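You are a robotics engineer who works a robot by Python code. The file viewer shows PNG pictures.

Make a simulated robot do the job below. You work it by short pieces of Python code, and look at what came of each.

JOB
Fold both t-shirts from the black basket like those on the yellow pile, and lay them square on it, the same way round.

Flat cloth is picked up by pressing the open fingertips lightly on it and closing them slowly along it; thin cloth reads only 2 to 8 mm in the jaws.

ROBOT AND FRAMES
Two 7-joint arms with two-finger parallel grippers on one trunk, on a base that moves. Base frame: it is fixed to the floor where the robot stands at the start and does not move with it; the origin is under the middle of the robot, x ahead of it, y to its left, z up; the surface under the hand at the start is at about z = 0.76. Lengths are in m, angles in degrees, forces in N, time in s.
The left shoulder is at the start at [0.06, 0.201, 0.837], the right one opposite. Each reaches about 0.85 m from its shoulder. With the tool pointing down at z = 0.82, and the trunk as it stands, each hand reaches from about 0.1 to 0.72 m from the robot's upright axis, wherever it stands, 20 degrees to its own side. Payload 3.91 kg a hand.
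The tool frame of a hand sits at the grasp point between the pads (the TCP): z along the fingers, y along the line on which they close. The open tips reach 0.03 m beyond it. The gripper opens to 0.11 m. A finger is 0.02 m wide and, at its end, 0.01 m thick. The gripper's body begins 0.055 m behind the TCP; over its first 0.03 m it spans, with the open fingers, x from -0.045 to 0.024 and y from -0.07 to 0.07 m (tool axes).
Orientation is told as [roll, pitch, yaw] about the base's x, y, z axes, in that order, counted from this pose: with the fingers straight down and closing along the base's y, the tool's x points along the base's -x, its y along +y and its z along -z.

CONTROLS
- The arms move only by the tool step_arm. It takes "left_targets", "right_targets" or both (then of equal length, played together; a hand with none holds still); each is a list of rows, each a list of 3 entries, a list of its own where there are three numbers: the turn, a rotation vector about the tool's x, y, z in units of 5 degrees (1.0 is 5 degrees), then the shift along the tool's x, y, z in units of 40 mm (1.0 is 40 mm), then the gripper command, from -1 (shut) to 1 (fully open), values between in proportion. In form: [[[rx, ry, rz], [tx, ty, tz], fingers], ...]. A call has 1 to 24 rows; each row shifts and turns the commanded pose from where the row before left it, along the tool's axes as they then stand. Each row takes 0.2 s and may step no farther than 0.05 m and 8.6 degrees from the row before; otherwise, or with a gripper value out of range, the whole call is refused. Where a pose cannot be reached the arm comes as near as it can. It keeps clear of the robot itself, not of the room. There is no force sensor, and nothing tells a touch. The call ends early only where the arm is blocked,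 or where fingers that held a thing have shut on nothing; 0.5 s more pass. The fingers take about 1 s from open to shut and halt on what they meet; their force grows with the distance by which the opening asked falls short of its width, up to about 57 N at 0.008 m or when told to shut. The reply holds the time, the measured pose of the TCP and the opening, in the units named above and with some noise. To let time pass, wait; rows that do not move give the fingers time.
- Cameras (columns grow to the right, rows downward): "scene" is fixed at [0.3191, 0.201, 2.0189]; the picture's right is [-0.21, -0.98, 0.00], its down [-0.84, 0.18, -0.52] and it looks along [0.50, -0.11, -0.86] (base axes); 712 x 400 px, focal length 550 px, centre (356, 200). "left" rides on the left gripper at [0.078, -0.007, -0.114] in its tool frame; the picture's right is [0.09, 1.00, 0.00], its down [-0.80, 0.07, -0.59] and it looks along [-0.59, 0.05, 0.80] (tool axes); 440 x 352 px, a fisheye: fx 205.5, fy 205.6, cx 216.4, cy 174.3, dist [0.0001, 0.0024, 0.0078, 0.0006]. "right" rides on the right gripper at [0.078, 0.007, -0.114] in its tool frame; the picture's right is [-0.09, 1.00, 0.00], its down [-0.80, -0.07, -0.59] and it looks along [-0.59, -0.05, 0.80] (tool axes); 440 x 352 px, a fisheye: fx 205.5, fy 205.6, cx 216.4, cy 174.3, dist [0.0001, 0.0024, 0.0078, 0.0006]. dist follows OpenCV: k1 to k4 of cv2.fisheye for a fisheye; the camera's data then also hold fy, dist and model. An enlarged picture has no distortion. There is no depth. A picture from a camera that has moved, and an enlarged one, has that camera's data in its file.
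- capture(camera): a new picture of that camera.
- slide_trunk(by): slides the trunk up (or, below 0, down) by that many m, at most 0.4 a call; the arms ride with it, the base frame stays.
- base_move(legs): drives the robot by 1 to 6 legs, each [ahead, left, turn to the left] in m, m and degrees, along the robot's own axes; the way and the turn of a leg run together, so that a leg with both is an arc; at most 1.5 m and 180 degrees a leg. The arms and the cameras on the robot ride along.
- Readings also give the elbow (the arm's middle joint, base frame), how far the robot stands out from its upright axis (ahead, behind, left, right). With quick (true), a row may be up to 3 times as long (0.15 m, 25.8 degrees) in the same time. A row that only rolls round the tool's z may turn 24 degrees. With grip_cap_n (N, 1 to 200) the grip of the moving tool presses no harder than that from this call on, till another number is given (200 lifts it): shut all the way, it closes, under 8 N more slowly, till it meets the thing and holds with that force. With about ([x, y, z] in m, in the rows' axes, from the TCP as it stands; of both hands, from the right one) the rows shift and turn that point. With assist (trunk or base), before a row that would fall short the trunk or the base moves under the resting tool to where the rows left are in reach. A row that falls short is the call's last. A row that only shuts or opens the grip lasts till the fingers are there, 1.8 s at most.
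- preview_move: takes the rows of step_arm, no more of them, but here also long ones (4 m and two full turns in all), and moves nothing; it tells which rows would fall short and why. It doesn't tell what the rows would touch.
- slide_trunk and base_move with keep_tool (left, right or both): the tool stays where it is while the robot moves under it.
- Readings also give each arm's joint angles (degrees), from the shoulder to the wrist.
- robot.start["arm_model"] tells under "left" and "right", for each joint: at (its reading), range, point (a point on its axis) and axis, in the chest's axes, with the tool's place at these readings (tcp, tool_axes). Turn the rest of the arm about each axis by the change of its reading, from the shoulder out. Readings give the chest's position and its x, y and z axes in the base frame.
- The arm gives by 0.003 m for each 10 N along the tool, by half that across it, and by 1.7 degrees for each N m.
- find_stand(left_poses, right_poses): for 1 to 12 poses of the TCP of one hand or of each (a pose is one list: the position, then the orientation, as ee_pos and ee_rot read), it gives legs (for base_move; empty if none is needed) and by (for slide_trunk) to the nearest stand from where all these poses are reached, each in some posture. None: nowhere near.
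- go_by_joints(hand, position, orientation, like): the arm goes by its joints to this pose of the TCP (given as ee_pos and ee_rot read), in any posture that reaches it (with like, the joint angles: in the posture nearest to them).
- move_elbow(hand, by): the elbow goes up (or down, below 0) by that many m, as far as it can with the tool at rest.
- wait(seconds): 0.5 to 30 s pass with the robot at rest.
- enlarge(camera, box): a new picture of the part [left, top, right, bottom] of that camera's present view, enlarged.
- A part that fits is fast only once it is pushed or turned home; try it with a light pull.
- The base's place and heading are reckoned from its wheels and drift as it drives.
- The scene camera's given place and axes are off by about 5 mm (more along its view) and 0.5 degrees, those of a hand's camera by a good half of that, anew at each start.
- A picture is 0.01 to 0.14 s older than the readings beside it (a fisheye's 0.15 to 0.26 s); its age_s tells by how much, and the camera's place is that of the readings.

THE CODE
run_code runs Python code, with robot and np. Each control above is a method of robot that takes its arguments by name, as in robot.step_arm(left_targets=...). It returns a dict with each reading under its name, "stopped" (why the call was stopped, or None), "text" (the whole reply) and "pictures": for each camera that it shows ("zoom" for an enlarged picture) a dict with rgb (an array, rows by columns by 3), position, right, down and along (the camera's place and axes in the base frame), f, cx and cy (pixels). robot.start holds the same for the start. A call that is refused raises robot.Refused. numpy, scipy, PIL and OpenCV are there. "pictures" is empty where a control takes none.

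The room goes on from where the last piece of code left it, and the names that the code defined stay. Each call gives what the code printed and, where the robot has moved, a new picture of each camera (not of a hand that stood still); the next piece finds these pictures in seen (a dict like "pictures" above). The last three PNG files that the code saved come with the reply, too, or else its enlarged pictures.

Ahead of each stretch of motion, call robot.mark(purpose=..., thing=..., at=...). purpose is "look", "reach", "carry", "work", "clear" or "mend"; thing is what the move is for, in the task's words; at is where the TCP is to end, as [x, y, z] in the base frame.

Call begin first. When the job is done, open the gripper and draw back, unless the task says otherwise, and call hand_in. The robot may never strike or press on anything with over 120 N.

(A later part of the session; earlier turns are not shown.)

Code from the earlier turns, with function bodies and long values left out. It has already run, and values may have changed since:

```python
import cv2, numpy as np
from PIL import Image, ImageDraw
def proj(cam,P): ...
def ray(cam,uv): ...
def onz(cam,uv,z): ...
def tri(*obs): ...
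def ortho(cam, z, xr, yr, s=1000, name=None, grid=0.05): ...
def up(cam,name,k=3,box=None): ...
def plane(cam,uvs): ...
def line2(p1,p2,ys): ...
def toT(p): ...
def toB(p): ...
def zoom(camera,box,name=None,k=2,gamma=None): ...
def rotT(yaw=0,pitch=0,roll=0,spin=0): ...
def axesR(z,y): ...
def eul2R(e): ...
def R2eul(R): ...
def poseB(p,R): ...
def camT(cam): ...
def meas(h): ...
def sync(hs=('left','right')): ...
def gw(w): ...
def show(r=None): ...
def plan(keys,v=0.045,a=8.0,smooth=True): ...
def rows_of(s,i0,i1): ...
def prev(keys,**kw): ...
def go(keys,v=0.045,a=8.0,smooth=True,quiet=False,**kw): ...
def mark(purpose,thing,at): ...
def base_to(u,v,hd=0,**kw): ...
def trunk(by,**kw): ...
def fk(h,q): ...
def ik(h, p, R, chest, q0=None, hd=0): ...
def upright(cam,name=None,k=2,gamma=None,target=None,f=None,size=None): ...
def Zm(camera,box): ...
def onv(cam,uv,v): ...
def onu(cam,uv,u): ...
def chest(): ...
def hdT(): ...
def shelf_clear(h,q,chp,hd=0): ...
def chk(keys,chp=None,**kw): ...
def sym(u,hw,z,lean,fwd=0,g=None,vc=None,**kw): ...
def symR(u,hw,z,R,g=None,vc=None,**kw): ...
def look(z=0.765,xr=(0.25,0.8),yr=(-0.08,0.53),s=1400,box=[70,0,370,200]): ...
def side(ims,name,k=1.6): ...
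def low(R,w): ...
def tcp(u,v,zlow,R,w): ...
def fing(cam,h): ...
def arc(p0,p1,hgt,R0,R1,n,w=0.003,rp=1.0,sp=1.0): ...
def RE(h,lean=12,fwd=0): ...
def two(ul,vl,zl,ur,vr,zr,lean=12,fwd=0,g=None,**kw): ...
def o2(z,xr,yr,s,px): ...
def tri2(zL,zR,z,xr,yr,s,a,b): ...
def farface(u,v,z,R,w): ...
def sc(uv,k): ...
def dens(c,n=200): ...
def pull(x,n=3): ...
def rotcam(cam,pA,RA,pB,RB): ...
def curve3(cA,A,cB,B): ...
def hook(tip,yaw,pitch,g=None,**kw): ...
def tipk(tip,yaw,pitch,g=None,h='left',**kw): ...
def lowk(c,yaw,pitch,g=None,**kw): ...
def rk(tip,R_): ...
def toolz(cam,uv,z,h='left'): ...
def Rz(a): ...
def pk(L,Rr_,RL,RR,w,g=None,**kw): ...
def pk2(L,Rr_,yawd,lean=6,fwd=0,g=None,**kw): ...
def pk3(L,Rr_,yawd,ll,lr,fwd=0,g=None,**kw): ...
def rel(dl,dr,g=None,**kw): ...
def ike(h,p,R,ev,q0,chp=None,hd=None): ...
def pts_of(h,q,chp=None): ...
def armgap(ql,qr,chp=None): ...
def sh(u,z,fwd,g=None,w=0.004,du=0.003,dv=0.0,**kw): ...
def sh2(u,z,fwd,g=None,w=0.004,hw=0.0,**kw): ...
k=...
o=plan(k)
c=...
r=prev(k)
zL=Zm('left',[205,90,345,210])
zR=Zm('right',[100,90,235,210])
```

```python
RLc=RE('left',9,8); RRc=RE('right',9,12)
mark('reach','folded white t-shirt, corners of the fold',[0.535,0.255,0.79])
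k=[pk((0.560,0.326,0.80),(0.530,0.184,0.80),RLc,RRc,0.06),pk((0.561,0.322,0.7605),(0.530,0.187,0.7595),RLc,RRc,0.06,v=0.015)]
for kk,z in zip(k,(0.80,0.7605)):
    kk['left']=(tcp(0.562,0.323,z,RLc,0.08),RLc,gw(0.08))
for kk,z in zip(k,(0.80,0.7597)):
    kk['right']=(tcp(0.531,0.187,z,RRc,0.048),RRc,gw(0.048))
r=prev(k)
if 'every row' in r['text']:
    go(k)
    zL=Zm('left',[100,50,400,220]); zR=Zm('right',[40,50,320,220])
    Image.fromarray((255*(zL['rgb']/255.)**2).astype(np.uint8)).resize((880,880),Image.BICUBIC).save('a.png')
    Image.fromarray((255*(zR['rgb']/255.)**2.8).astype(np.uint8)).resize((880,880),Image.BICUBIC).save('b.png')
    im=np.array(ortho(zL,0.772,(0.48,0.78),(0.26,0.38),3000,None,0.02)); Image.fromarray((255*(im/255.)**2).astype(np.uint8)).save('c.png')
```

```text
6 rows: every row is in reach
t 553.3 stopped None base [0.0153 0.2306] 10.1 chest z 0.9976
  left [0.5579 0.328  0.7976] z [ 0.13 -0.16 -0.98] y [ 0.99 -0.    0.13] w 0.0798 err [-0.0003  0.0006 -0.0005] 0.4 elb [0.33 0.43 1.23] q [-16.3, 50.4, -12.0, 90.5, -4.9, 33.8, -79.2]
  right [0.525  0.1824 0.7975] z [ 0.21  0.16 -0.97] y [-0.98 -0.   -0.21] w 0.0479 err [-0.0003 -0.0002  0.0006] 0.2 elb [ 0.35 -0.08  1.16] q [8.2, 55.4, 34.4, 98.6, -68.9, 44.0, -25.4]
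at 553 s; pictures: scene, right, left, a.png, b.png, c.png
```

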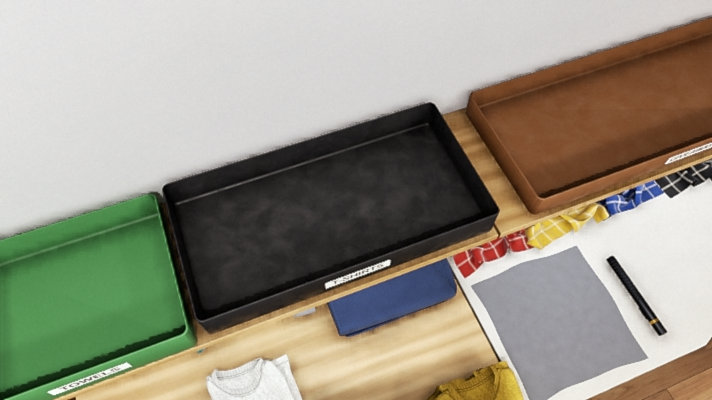

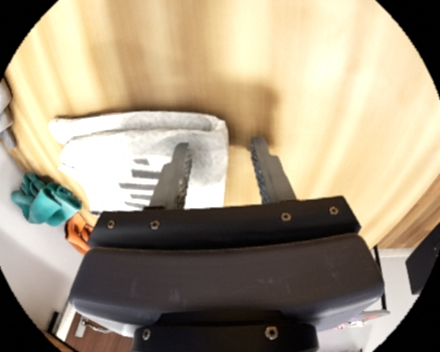

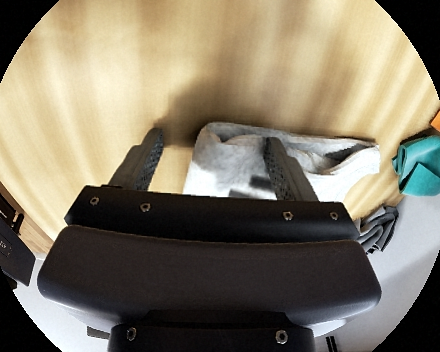

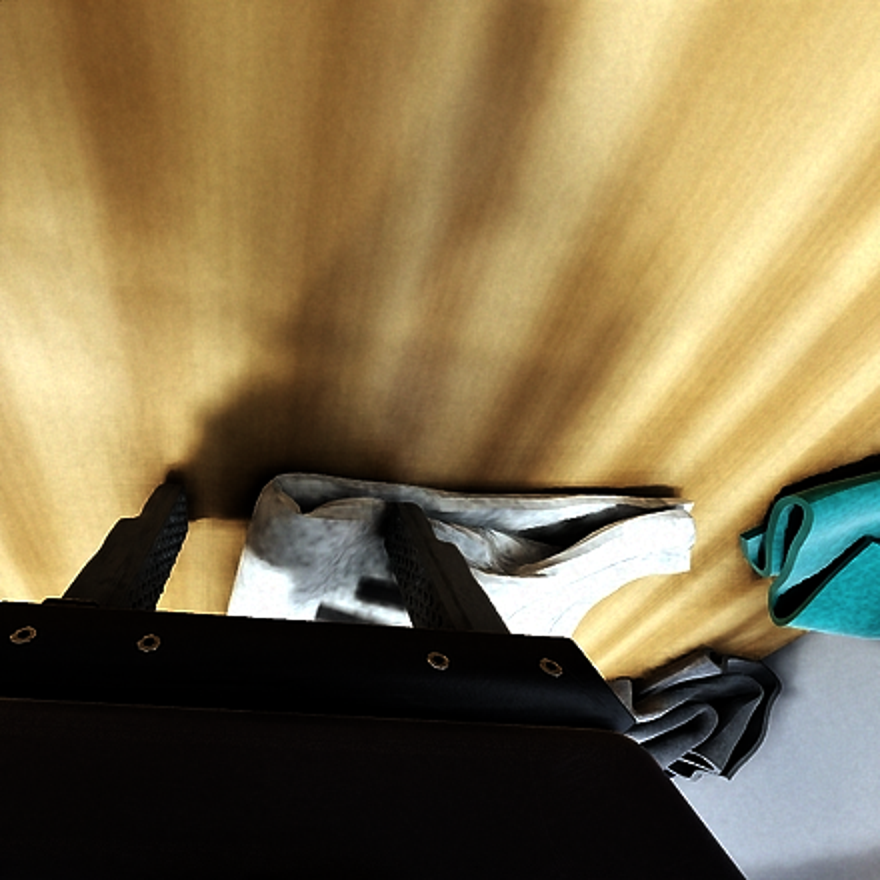

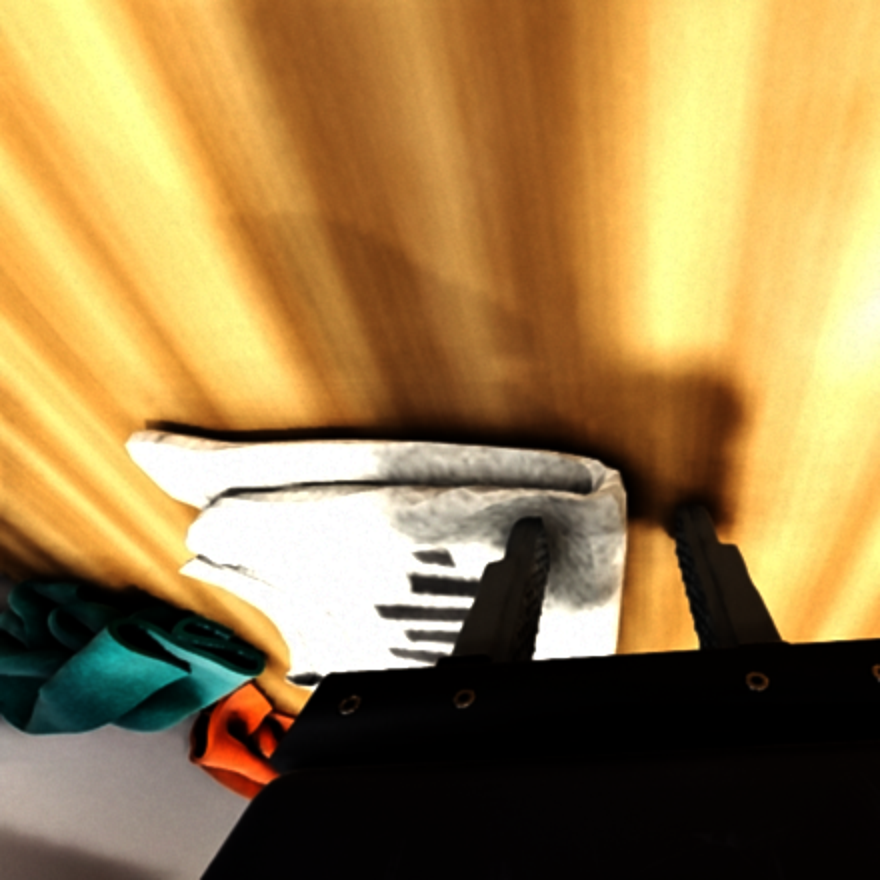

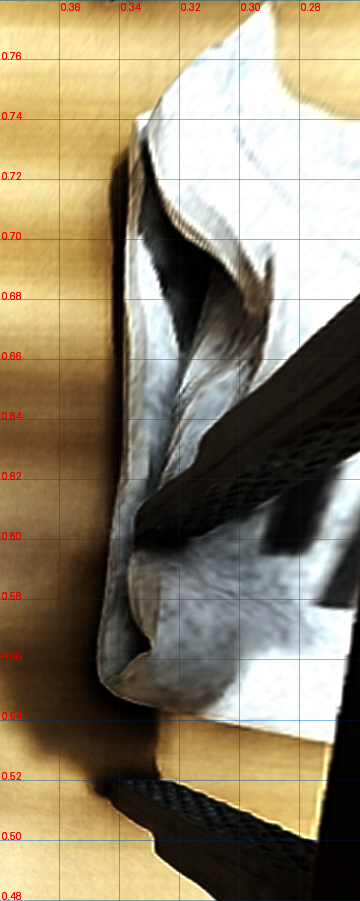

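```python
RLc2=RE('left',9,13)
k=[dict(left=(tcp(0.547,0.322,0.7612,RLc2,0.05),RLc2,gw(0.05)),n=6)]
go(k,smooth=False)
zL=Zm('left',[100,50,400,220])
Image.fromarray((255*(zL['rgb']/255.)**2).astype(np.uint8)).resize((880,880),Image.BICUBIC).save('a.png')
im=np.array(ortho(zL,0.772,(0.48,0.78),(0.26,0.38),3000,None,0.02)); Image.fromarray((255*(im/255.)**2).astype(np.uint8)).save('b.png')
zs=Zm('scene',[170,320,340,400]); im=np.array(ortho(zs,0.775,(0.63,0.79),(0.10,0.39),3200,None,0.02)); Image.fromarray((255*(im/255.)**2.2).astype(np.uint8)).save('c.png')
```

```text
t 557.3 stopped None base [0.0153 0.2306] 10.1 chest z 0.9974
  left [0.5422 0.3276 0.7983] z [ 0.22 -0.16 -0.96] y [ 0.97 -0.01  0.23] w 0.0494 err [ 0.0014  0.0012 -0.0007] 0.4 elb [0.31 0.43 1.24] q [-18.5, 47.5, -13.6, 98.7, -6.3, 23.6, -77.8]
  right [0.5251 0.182  0.7976] z [ 0.21  0.15 -0.97] y [-0.98 -0.   -0.21] w 0.0479 err [-0.0001 -0.0006  0.0007] 0.2 elb [ 0.35 -0.08  1.16] q [8.3, 55.3, 34.4, 98.6, -68.8, 44.0, -25.5]
at 558 s; pictures: scene, left, a.png, b.png, c.png
```

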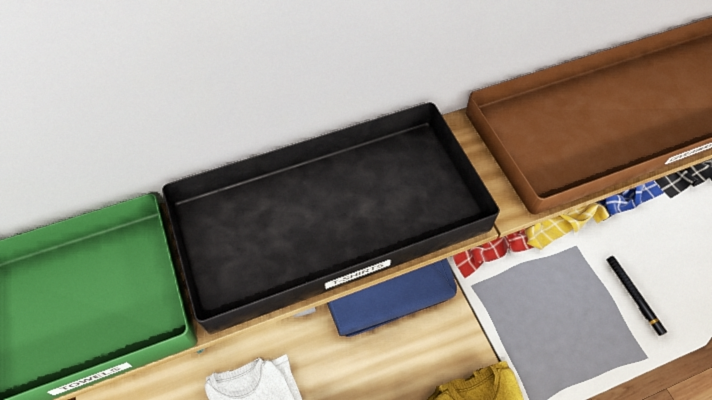

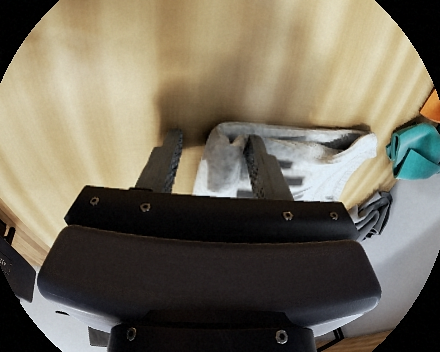

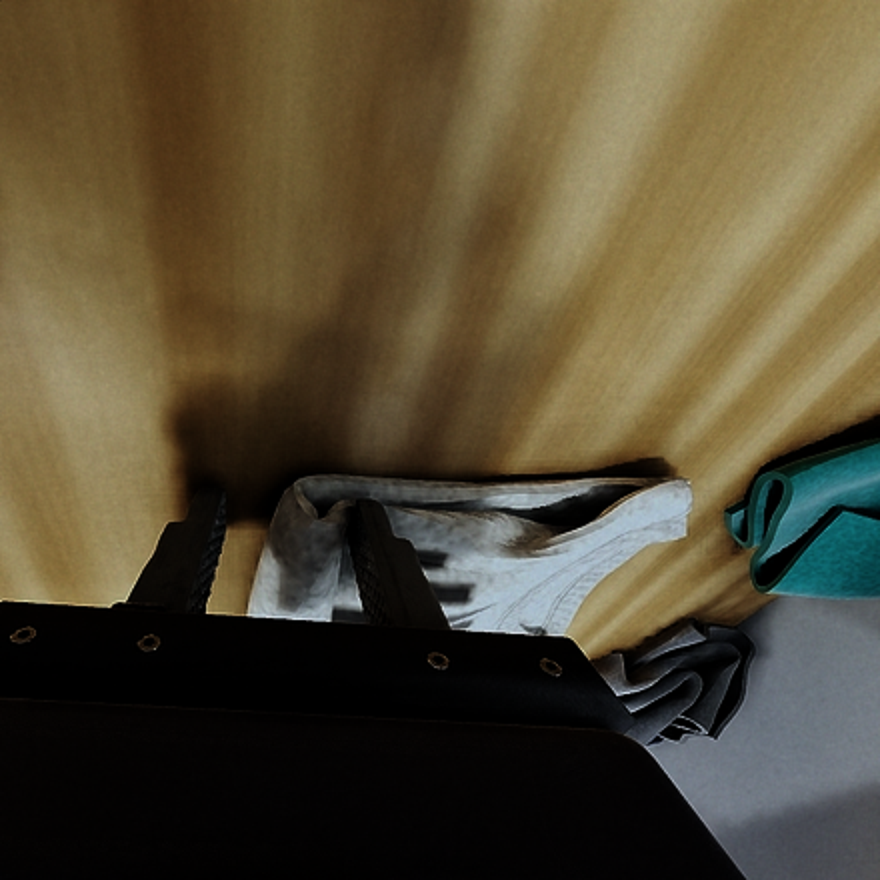

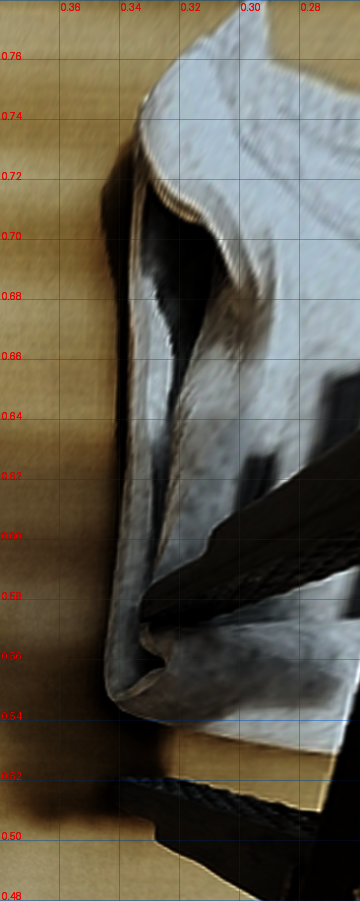

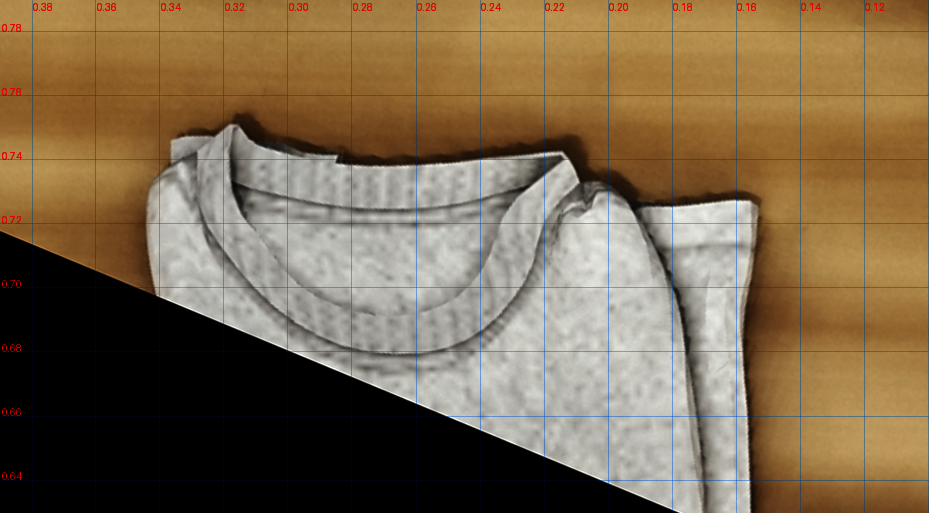

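```python
RLc3=RE('left',9,12)
k=[pk((0.547,0.322,0.7602),(0.532,0.187,0.7595),RLc3,RRc,0.028,gw(0.028),n=4),
   pk((0.547,0.322,0.7600),(0.533,0.187,0.7595),RLc3,RRc,0.009,-1,n=4),
   pk((0.547,0.322,0.7600),(0.533,0.187,0.7595),RLc3,RRc,0.009,-1,n=2)]
go(k,smooth=False)
zoom('left',[140,80,320,210],'a.png',k=2,gamma=1.6); zoom('right',[120,80,300,210],'b.png',k=2,gamma=2.6);
```

```text
t 568.8 stopped None base [0.0153 0.2306] 10.1 chest z 0.9975
  left [0.5418 0.3265 0.795 ] z [ 0.21 -0.16 -0.96] y [0.98 0.   0.21] w 0.0078 err [0.0005 0.0001 0.0019] 0.4 elb [0.32 0.43 1.24] q [-18.3, 48.2, -13.5, 97.9, -6.1, 24.4, -77.5]
  right [0.5276 0.183  0.798 ] z [ 0.22  0.16 -0.96] y [-0.98  0.01 -0.22] w 0.0081 err [0.0004 0.0003 0.0054] 0.7 elb [ 0.35 -0.08  1.16] q [8.3, 55.5, 34.3, 98.3, -69.1, 43.4, -25.2]
at 569 s; pictures: scene, right, left, a.png, b.png
```

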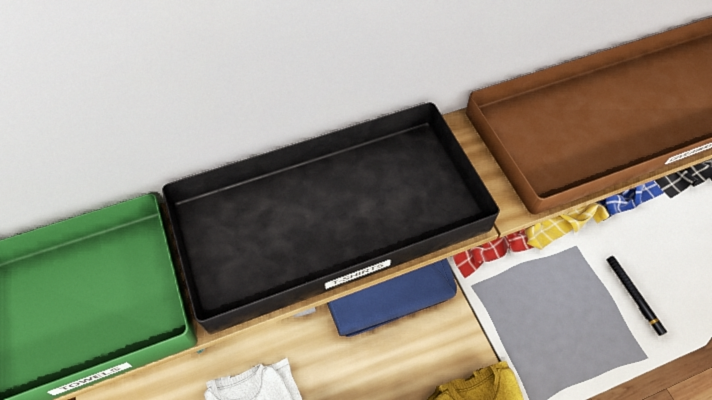

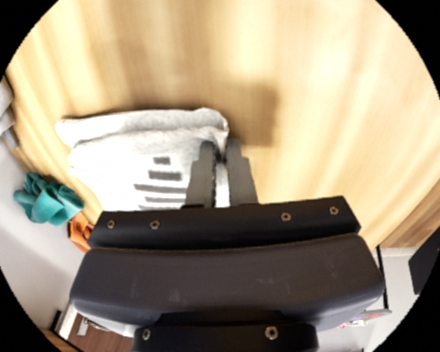

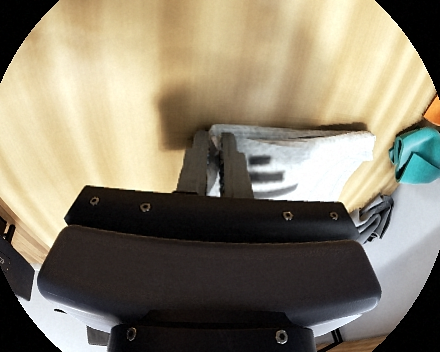

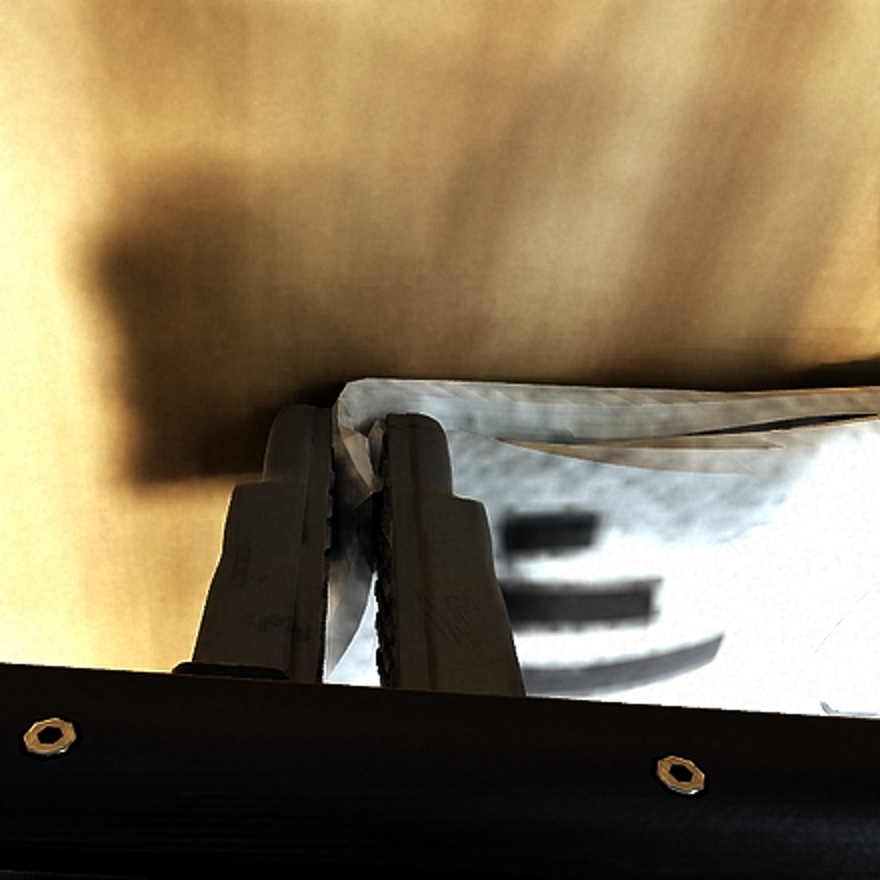

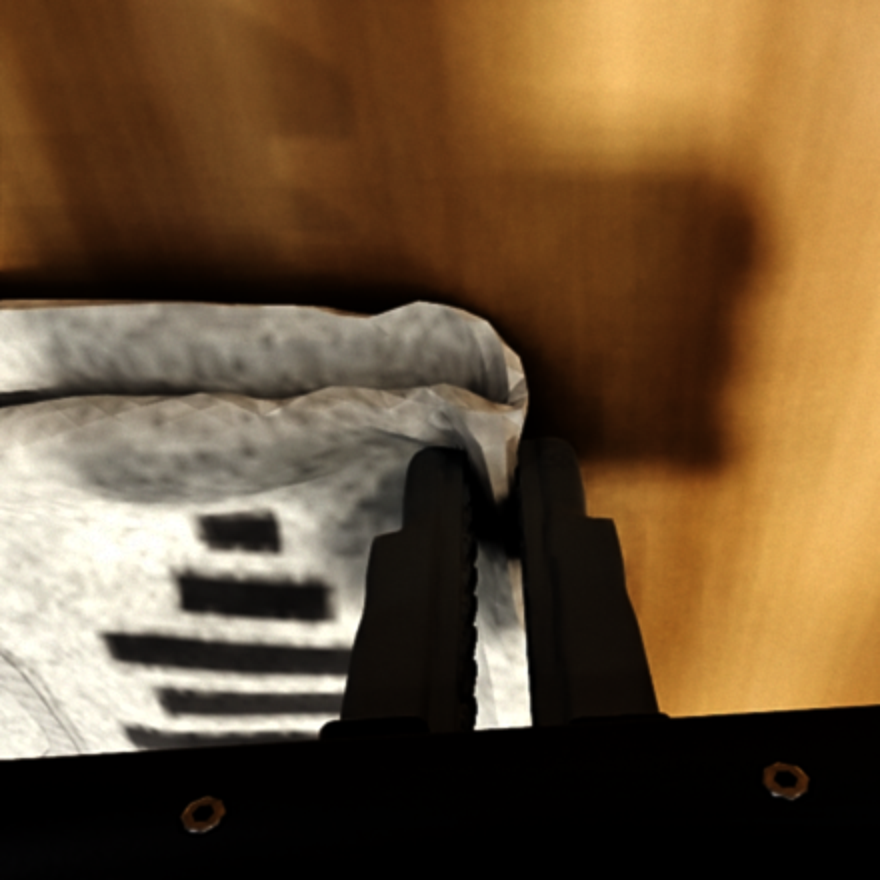

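```python
def cy(u,vc,z,fwd=12,g=None,w=0.008,du=0.006,hw=0.0675,**kw): return pk((u+du,vc+hw,z),(u-du,vc-hw,z),RE('left',9,fwd),RE('right',9,fwd),w,g,**kw)
mark('carry','folded white t-shirt to the yellow pile',[0.33,-0.187,0.87])
k=[cy(0.543,0.2545,0.79,du=0.007,v=0.015),cy(0.560,0.2545,0.86,v=0.025),cy(0.585,0.25,0.94,v=0.025),cy(0.59,0.235,1.0,v=0.025),cy(0.585,0.19,1.045,v=0.025),cy(0.585,0.115,1.055,v=0.03)]
r=prev(k); chk(k)
if 'every row' in r['text']:
    go(k)
    zoom('left',[120,60,340,240],'a.png',k=2,gamma=1.6); zoom('right',[100,60,320,240],'b.png',k=2,gamma=2.4);
```

```text
19 rows: every row is in reach
left rows 19 shelf clear 0.101 ik err 0 0 q end [-38.  46. -13.  51.  -6.  79. -63.] elb/wrist [[0.27, 0.37, 1.27], [0.54, 0.22, 1.29]]
right rows 19 shelf clear 0.114 ik err 0 0 q end [ 20.  35.  55.  68. -43.  85. -63.] elb/wrist [[0.26, -0.13, 1.23], [0.53, 0.01, 1.29]]
t 573.7 stopped None base [0.0153 0.2306] 10.1 chest z 0.9976
  left [0.5861 0.1865 1.0859] z [ 0.2  -0.15 -0.97] y [0.98 0.   0.21] w 0.0072 err [ 0.0008 -0.0004 -0.0021] 0.2 elb [0.27 0.37 1.27] q [-37.4, 46.1, -11.5, 51.2, -7.1, 78.3, -62.0]
  right [0.5721 0.0422 1.0877] z [ 0.21  0.16 -0.97] y [-0.98  0.01 -0.21] w 0.0068 err [-0.0011 -0.001  -0.0003] 0.4 elb [ 0.25 -0.13  1.24] q [19.9, 34.2, 53.7, 68.7, -42.1, 84.1, -63.3]
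at 574 s; pictures: scene, right, left, a.png, b.png
```

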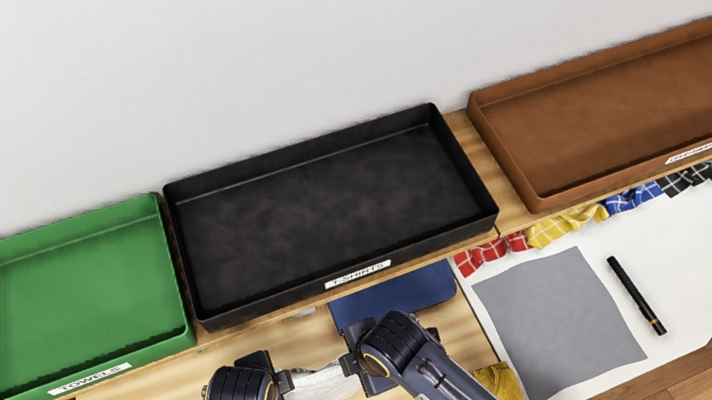

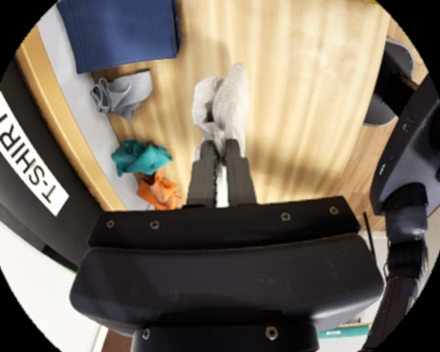

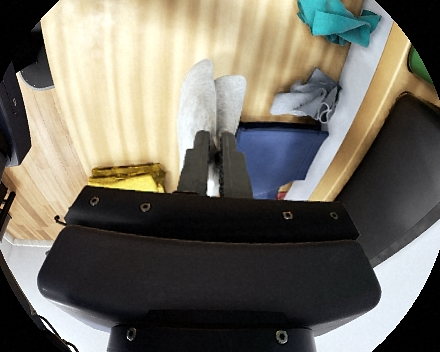

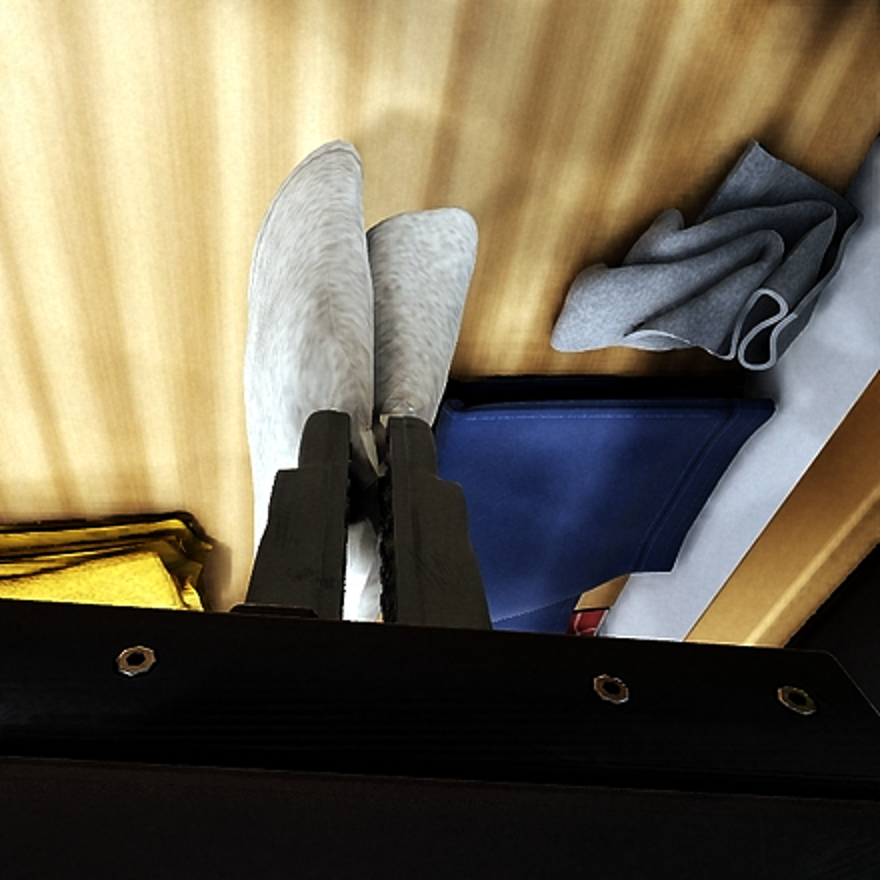

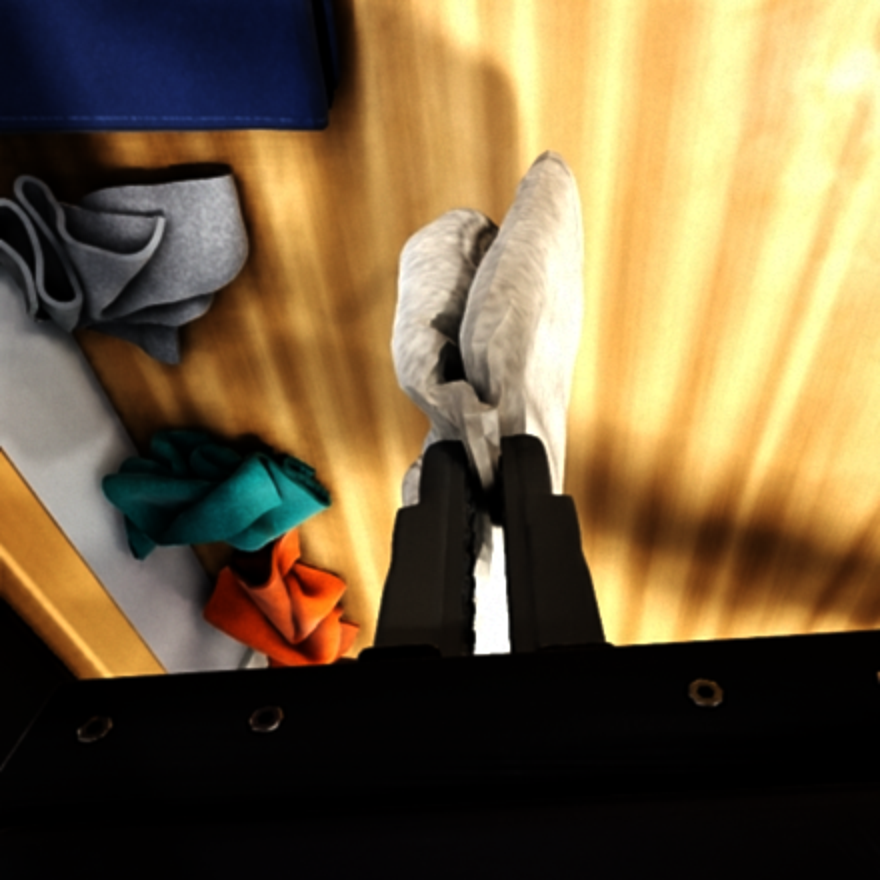

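```python
base_to(-0.04,-0.07); show()
zL=Zm('left',[40,0,340,230]); zR=Zm('right',[100,0,400,230])
a=np.array(ortho(zL,0.81,(0.26,0.60),(-0.33,-0.04),2000,None,0.02)); b=np.array(ortho(zR,0.81,(0.26,0.60),(-0.33,-0.04),2000,None,0.02))
Image.fromarray(np.hstack([a,b])).save('a.png')
zoom('left',[70,20,290,220],'b.png',k=2); zoom('right',[150,20,370,220],'c.png',k=2);
```

```text
None
t 576.9 stopped None base [-0.0405 -0.0702] 9.9 chest z 0.9976
  left [ 0.5288 -0.1164  1.086 ] z [ 0.2  -0.16 -0.97] y [ 0.98 -0.    0.21] w 0.0072 err [0. 0. 0.] 0.0 elb [0.21 0.07 1.27] q [-37.4, 46.0, -11.5, 51.3, -7.2, 78.2, -62.0]
  right [ 0.5149 -0.2606  1.0877] z [ 0.21  0.16 -0.97] y [-0.98  0.01 -0.21] w 0.0068 err [0. 0. 0.] 0.0 elb [ 0.19 -0.43  1.24] q [20.0, 34.2, 53.7, 68.7, -42.1, 84.1, -63.3]
at 578 s; pictures: scene, right, left, a.png, b.png, c.png
```

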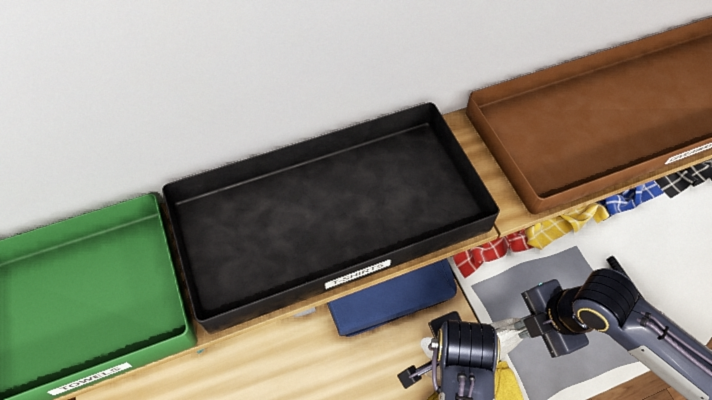

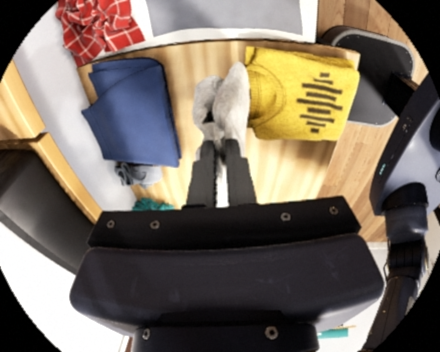

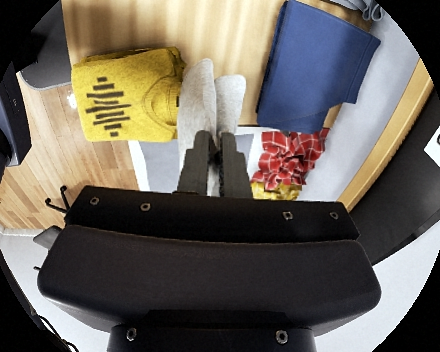

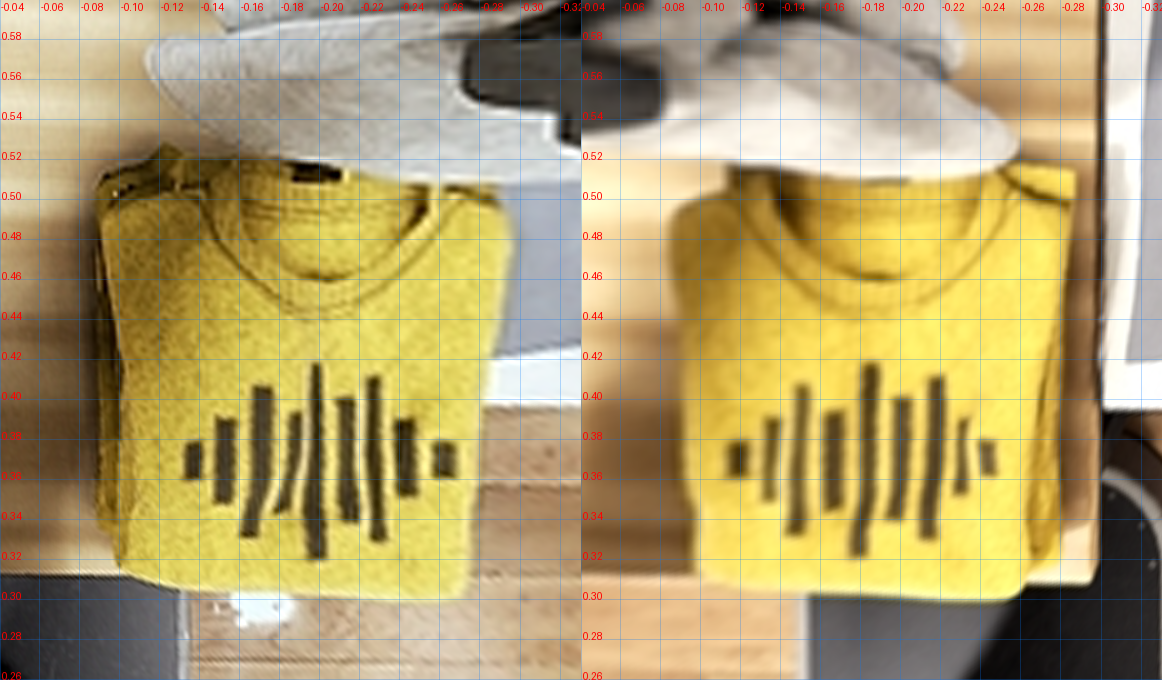

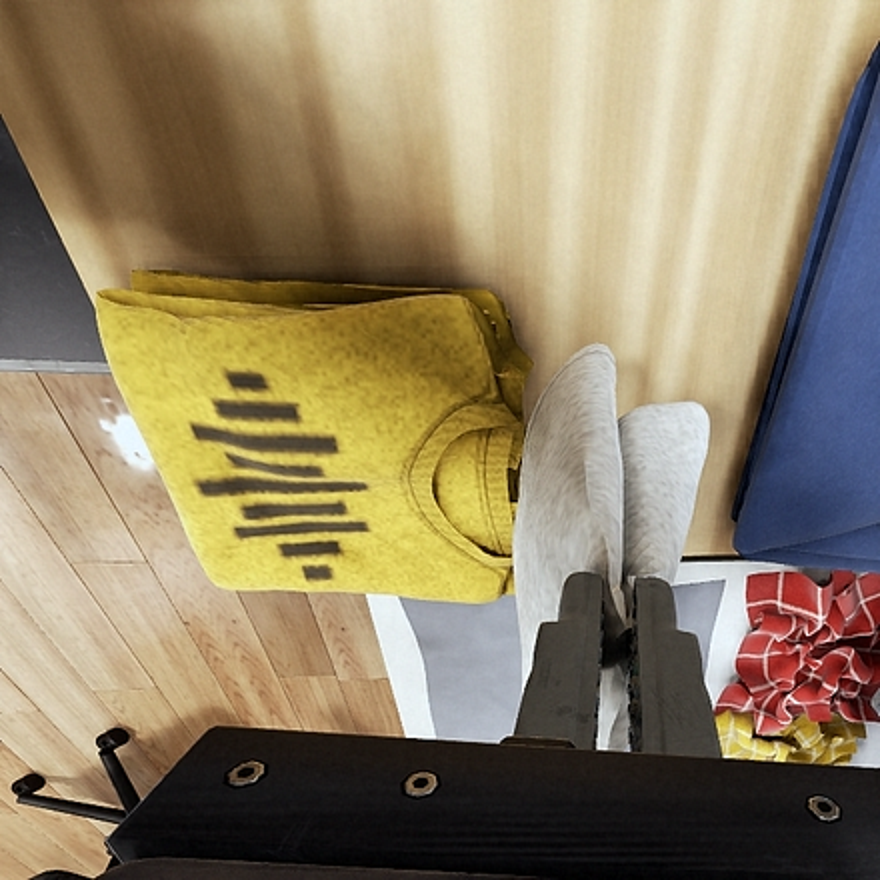

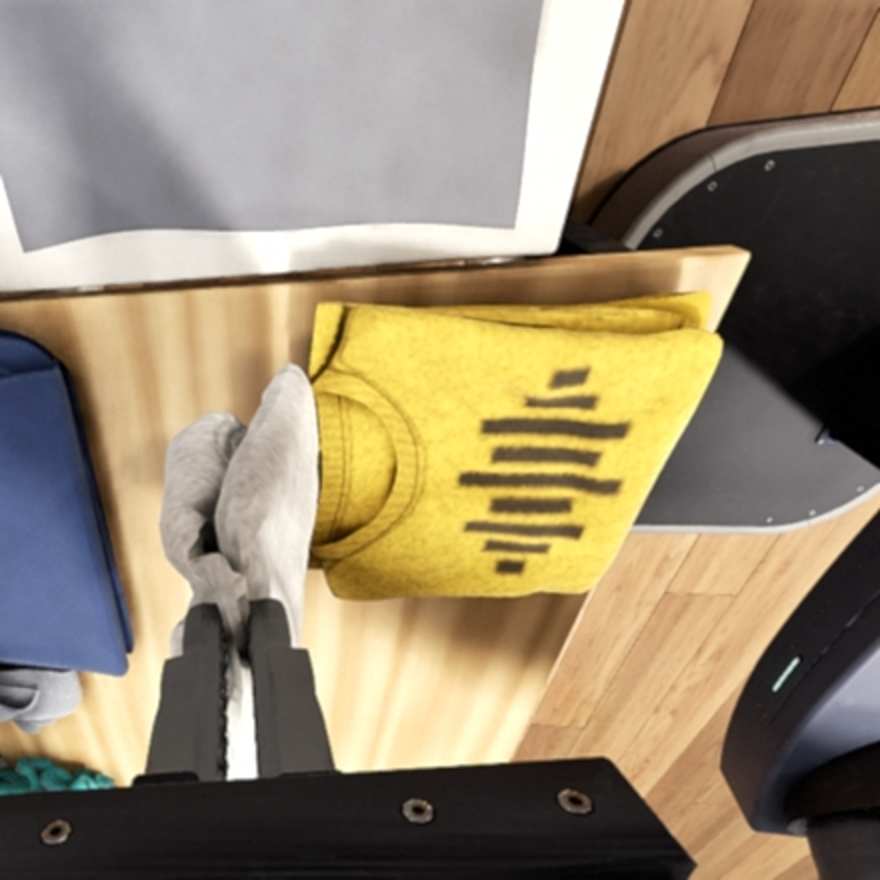

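```python
zL=Zm('left',[70,20,290,220]); zR=Zm('right',[150,20,370,220])
P={'collar front':((404,478),(424,460)),'collar inner':((433,480),(398,458)),'mid bar far':((365,486),(460,479)),'mid bar near':((199,487),(620,488)),'left small':((248,381),(510,568)),'right small':((317,573),(570,378)),'R shoulder':((505,572),(350,307)),'fold R':((218,585),(722,342)),'fold L':((97,293),(590,592)),'L shoulder':((465,297),(332,595))}
for n,(a,b) in P.items():
    p,e=tri((zL,np.array(a)/2),(zR,np.array(b)/2)); print(n,np.round(p,4),np.round(e,4))
print('pile base near-left',onz(zL,np.array((133,271))/2,0.77),'near-right',onz(zR,np.array((710,293))/2,0.78))
print('pile far-left',onz(zL,np.array((500,295))/2,0.78),'far-right',onz(zR,np.array((316,303))/2,0.80))
for z in (0.87,0.885):
    print(z,'hem L',onz(zL,np.array((600,345))/2,z),'hem R',onz(zR,np.array((293,367))/2,z),'sh L',onz(zL,np.array((690,403))/2,z),'sh R',onz(zR,np.array((215,413))/2,z))
```

```text
collar front [ 0.442  -0.195   0.8055] [0.0006 0.0006]
collar inner [ 0.4595 -0.1966  0.8053] [0.0013 0.0013]
mid bar far [ 0.4207 -0.191   0.8253] [0.0007 0.0007]
mid bar near [ 0.3309 -0.188   0.8318] [0.001 0.001]
left small [ 0.3769 -0.1304  0.8311] [0.0012 0.0012]
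right small [ 0.3775 -0.2491  0.8318] [0.0007 0.0007]
R shoulder [ 0.4997 -0.2801  0.7917] [0.0041 0.0041]
fold R [ 0.3107 -0.2607  0.8246] [0.0009 0.0009]
fold L [ 0.3136 -0.099   0.8102] [0.0034 0.0034]
L shoulder [ 0.495  -0.0909  0.8156] [0.0014 0.0014]
pile base near-left [ 0.3198 -0.0962  0.77  ] near-right [ 0.3047 -0.2726  0.78  ]
pile far-left [ 0.5133 -0.0955  0.78  ] far-right [ 0.515  -0.2847  0.8   ]
0.87 hem L [ 0.5585 -0.0973  0.87  ] hem R [ 0.5208 -0.2711  0.87  ] sh L [ 0.6105 -0.1234  0.87  ] sh R [ 0.5644 -0.2502  0.87  ]
0.885 hem L [ 0.5557 -0.0937  0.885 ] hem R [ 0.5192 -0.2751  0.885 ] sh L [ 0.6053 -0.1186  0.885 ] sh R [ 0.5607 -0.2552  0.885 ]
at 578 s; pictures: 815_zoom.png, 816_zoom.png
```

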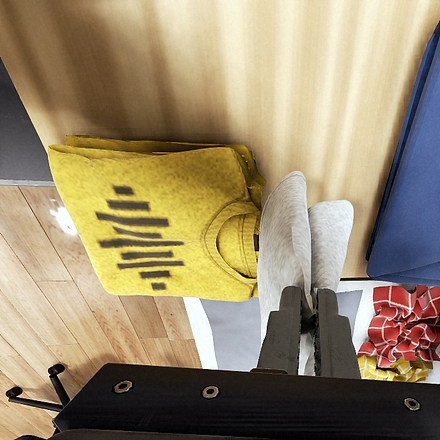

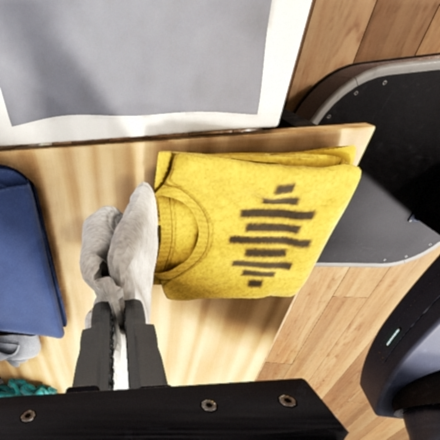

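```python
vc=-0.186
mark('carry','folded white t-shirt onto the yellow pile',[0.325,vc,0.868])
k=[cy(0.514,vc,0.997,du=0.001,v=0.025),cy(0.498,vc,0.972,du=0.001,v=0.02),cy(0.436,vc,0.921,16,du=0.003,v=0.022),cy(0.378,vc,0.872,21,du=0.005,v=0.022),cy(0.339,vc,0.840,26,du=0.005,v=0.018)]
r=prev(k); chk(k)
if 'every row' in r['text']:
    go(k)
    zL=Zm('left',[130,40,420,230]); zR=Zm('right',[20,40,310,230]); zs=Zm('scene',[410,340,560,400])
    Image.fromarray((255*(zL['rgb']/255.)**1.5).astype(np.uint8)).resize((880,880),Image.BICUBIC).save('a.png')
    Image.fromarray((255*(zR['rgb']/255.)**2).astype(np.uint8)).resize((880,880),Image.BICUBIC).save('b.png')
    im=np.array(ortho(zs,0.82,(0.42,0.58),(-0.33,-0.04),3200,None,0.02)); Image.fromarray((255*(im/255.)**1.8).astype(np.uint8)).save('c.png')
```

```text
16 rows: every row is in reach
left rows 16 shelf clear 0.161 ik err 0 0 q end [-72.  41. -34. 123. -21.  10. -29.] elb/wrist [[0.09, 0.01, 1.31], [0.24, -0.08, 1.06]]
right rows 16 shelf clear 0.173 ik err 0 0 q end [ 39.  15.  45. 140. -83.  21. -17.] elb/wrist [[0.09, -0.44, 1.29], [0.23, -0.29, 1.06]]
t 581.9 stopped None base [-0.0405 -0.0702] 9.9 chest z 0.9971
  left [ 0.3319 -0.1142  0.8733] z [ 0.43 -0.16 -0.89] y [ 0.9  -0.    0.44] w 0.0072 err [ 0.     -0.0001  0.    ] 0.2 elb [0.09 0.02 1.31] q [-70.7, 40.6, -32.4, 122.9, -25.1, 10.9, -25.1]
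  right [ 0.3216 -0.2579  0.8739] z [ 0.43  0.16 -0.89] y [-0.9   0.   -0.44] w 0.0068 err [-0.0003 -0.      0.0006] 0.2 elb [ 0.08 -0.43  1.29] q [34.0, 13.2, 38.9, 140.1, -79.8, 18.3, -19.6]
at 582 s; pictures: scene, right, left, a.png, b.png, c.png
```

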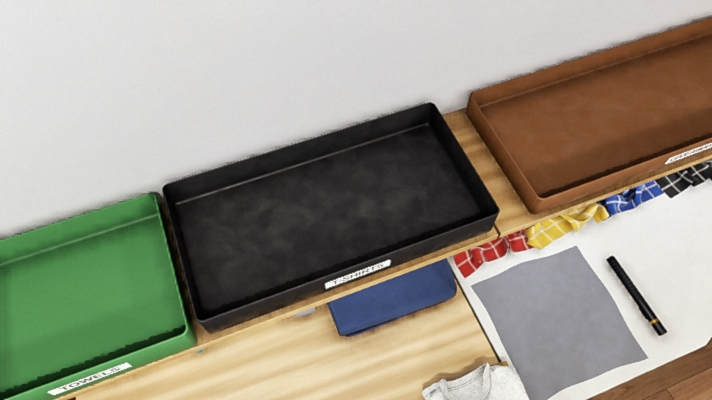

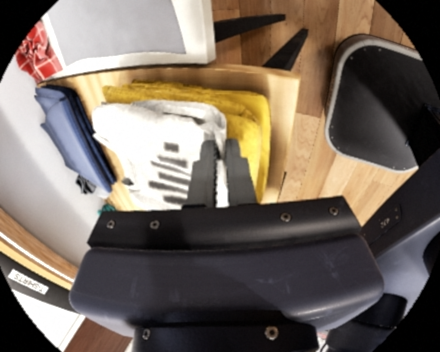

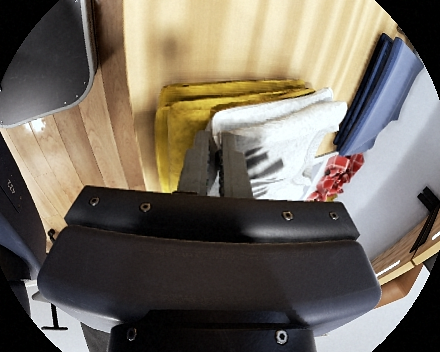

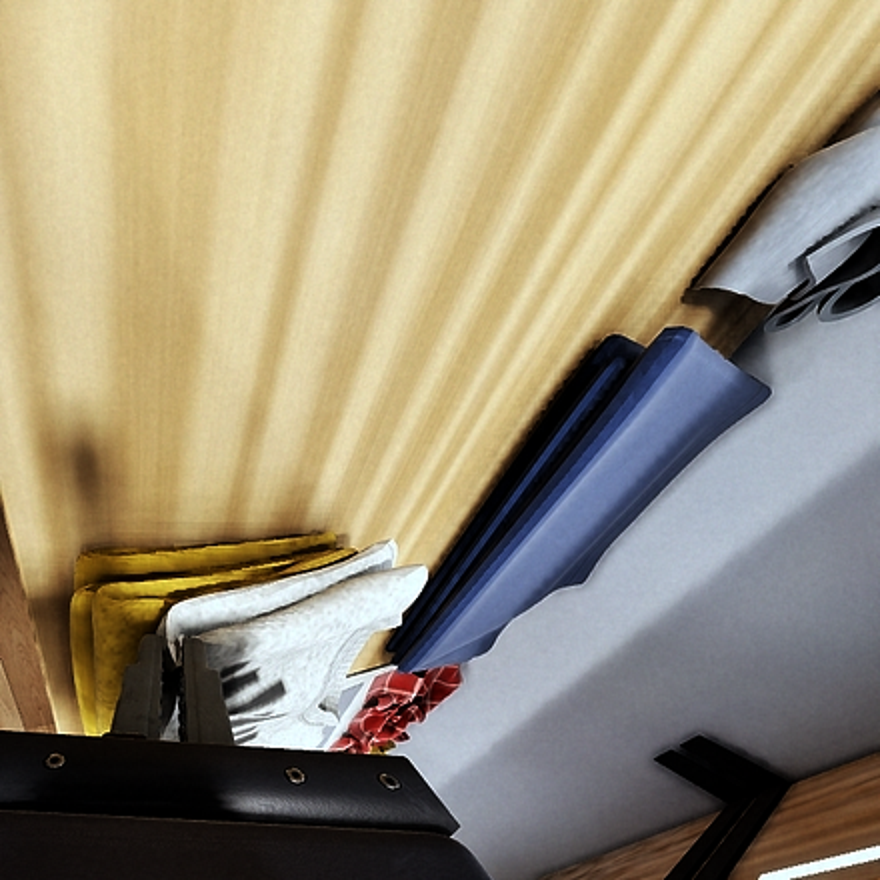

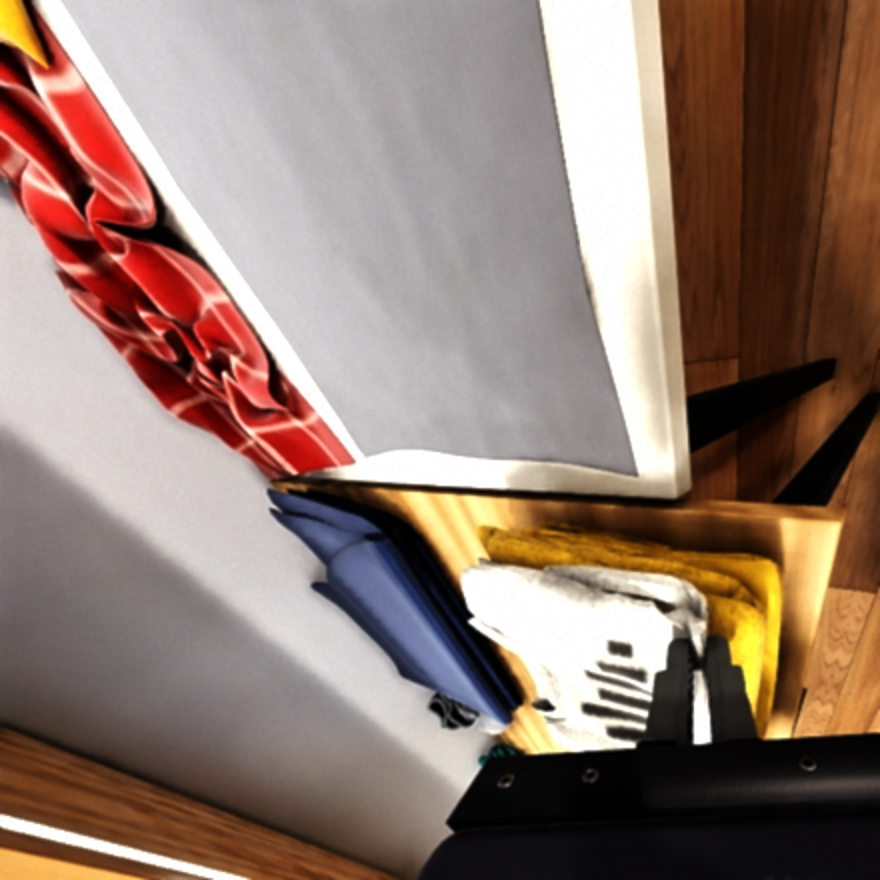

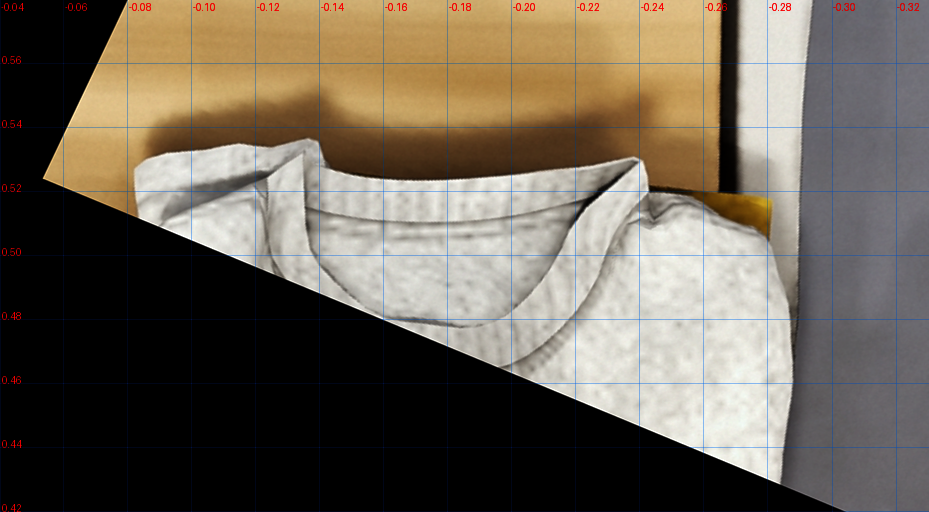

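```python
mark('clear','folded white t-shirt on the pile',[0.34,-0.186,1.02])
k=[cy(0.334,vc,0.838,27,du=0.005,n=2),
   cy(0.328,vc,0.835,27,gw(0.026),0.026,du=0.005,n=3),
   cy(0.306,vc,0.834,24,None,0.026,du=0.005,n=3),
   cy(0.290,vc,0.836,21,None,0.026,du=0.005,n=2),
   cy(0.288,vc,0.875,17,gw(0.04),0.04,du=0.003,hw=0.075),
   pk((0.345,vc+0.13,0.99),(0.345,vc-0.13,0.99),RE('left',4,10),RE('right',4,10),0.08,gw(0.085))]
r=prev(k); chk(k)
if 'every row' in r['text']:
    go(k)
    zL=Zm('left',[130,60,400,230]); zR=Zm('right',[40,60,310,230]); zs=Zm('scene',[410,340,560,400])
    Image.fromarray((255*(zL['rgb']/255.)**1.5).astype(np.uint8)).resize((880,880),Image.BICUBIC).save('a.png')
    Image.fromarray((255*(zR['rgb']/255.)**2).astype(np.uint8)).resize((880,880),Image.BICUBIC).save('b.png')
    im=np.array(ortho(zs,0.82,(0.42,0.58),(-0.33,-0.04),3200,None,0.02)); Image.fromarray((255*(im/255.)**1.8).astype(np.uint8)).save('c.png')
```

```text
15 rows: every row is in reach
left rows 15 shelf clear 0.351 ik err 0 0 q end [-58.  19. -23. 103. -13.  61. -49.] elb/wrist [[0.08, 0.15, 1.33], [0.3, -0.04, 1.23]]
right rows 15 shelf clear 0.352 ik err 0 0 q end [ 38.  -1.  43. 110. -18.  63. -81.] elb/wrist [[0.01, -0.39, 1.32], [0.3, -0.33, 1.23]]
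t 586.6 stopped None base [-0.0405 -0.0702] 9.9 chest z 0.9972
  left [ 0.3404 -0.0533  1.0275] z [ 0.17 -0.07 -0.98] y [ 0.98 -0.    0.17] w 0.0853 err [ 0.0003  0.0007 -0.001 ] 0.3 elb [0.08 0.15 1.33] q [-57.6, 18.6, -22.3, 103.6, -13.5, 60.8, -49.0]
  right [ 0.3403 -0.3175  1.0279] z [ 0.17  0.07 -0.98] y [-0.98 -0.   -0.17] w 0.0853 err [ 0.0001  0.0005 -0.0006] 0.2 elb [ 0.01 -0.38  1.32] q [42.0, -2.0, 46.5, 110.1, -17.0, 63.2, -81.4]
at 587 s; pictures: scene, right, left, a.png, b.png, c.png
```

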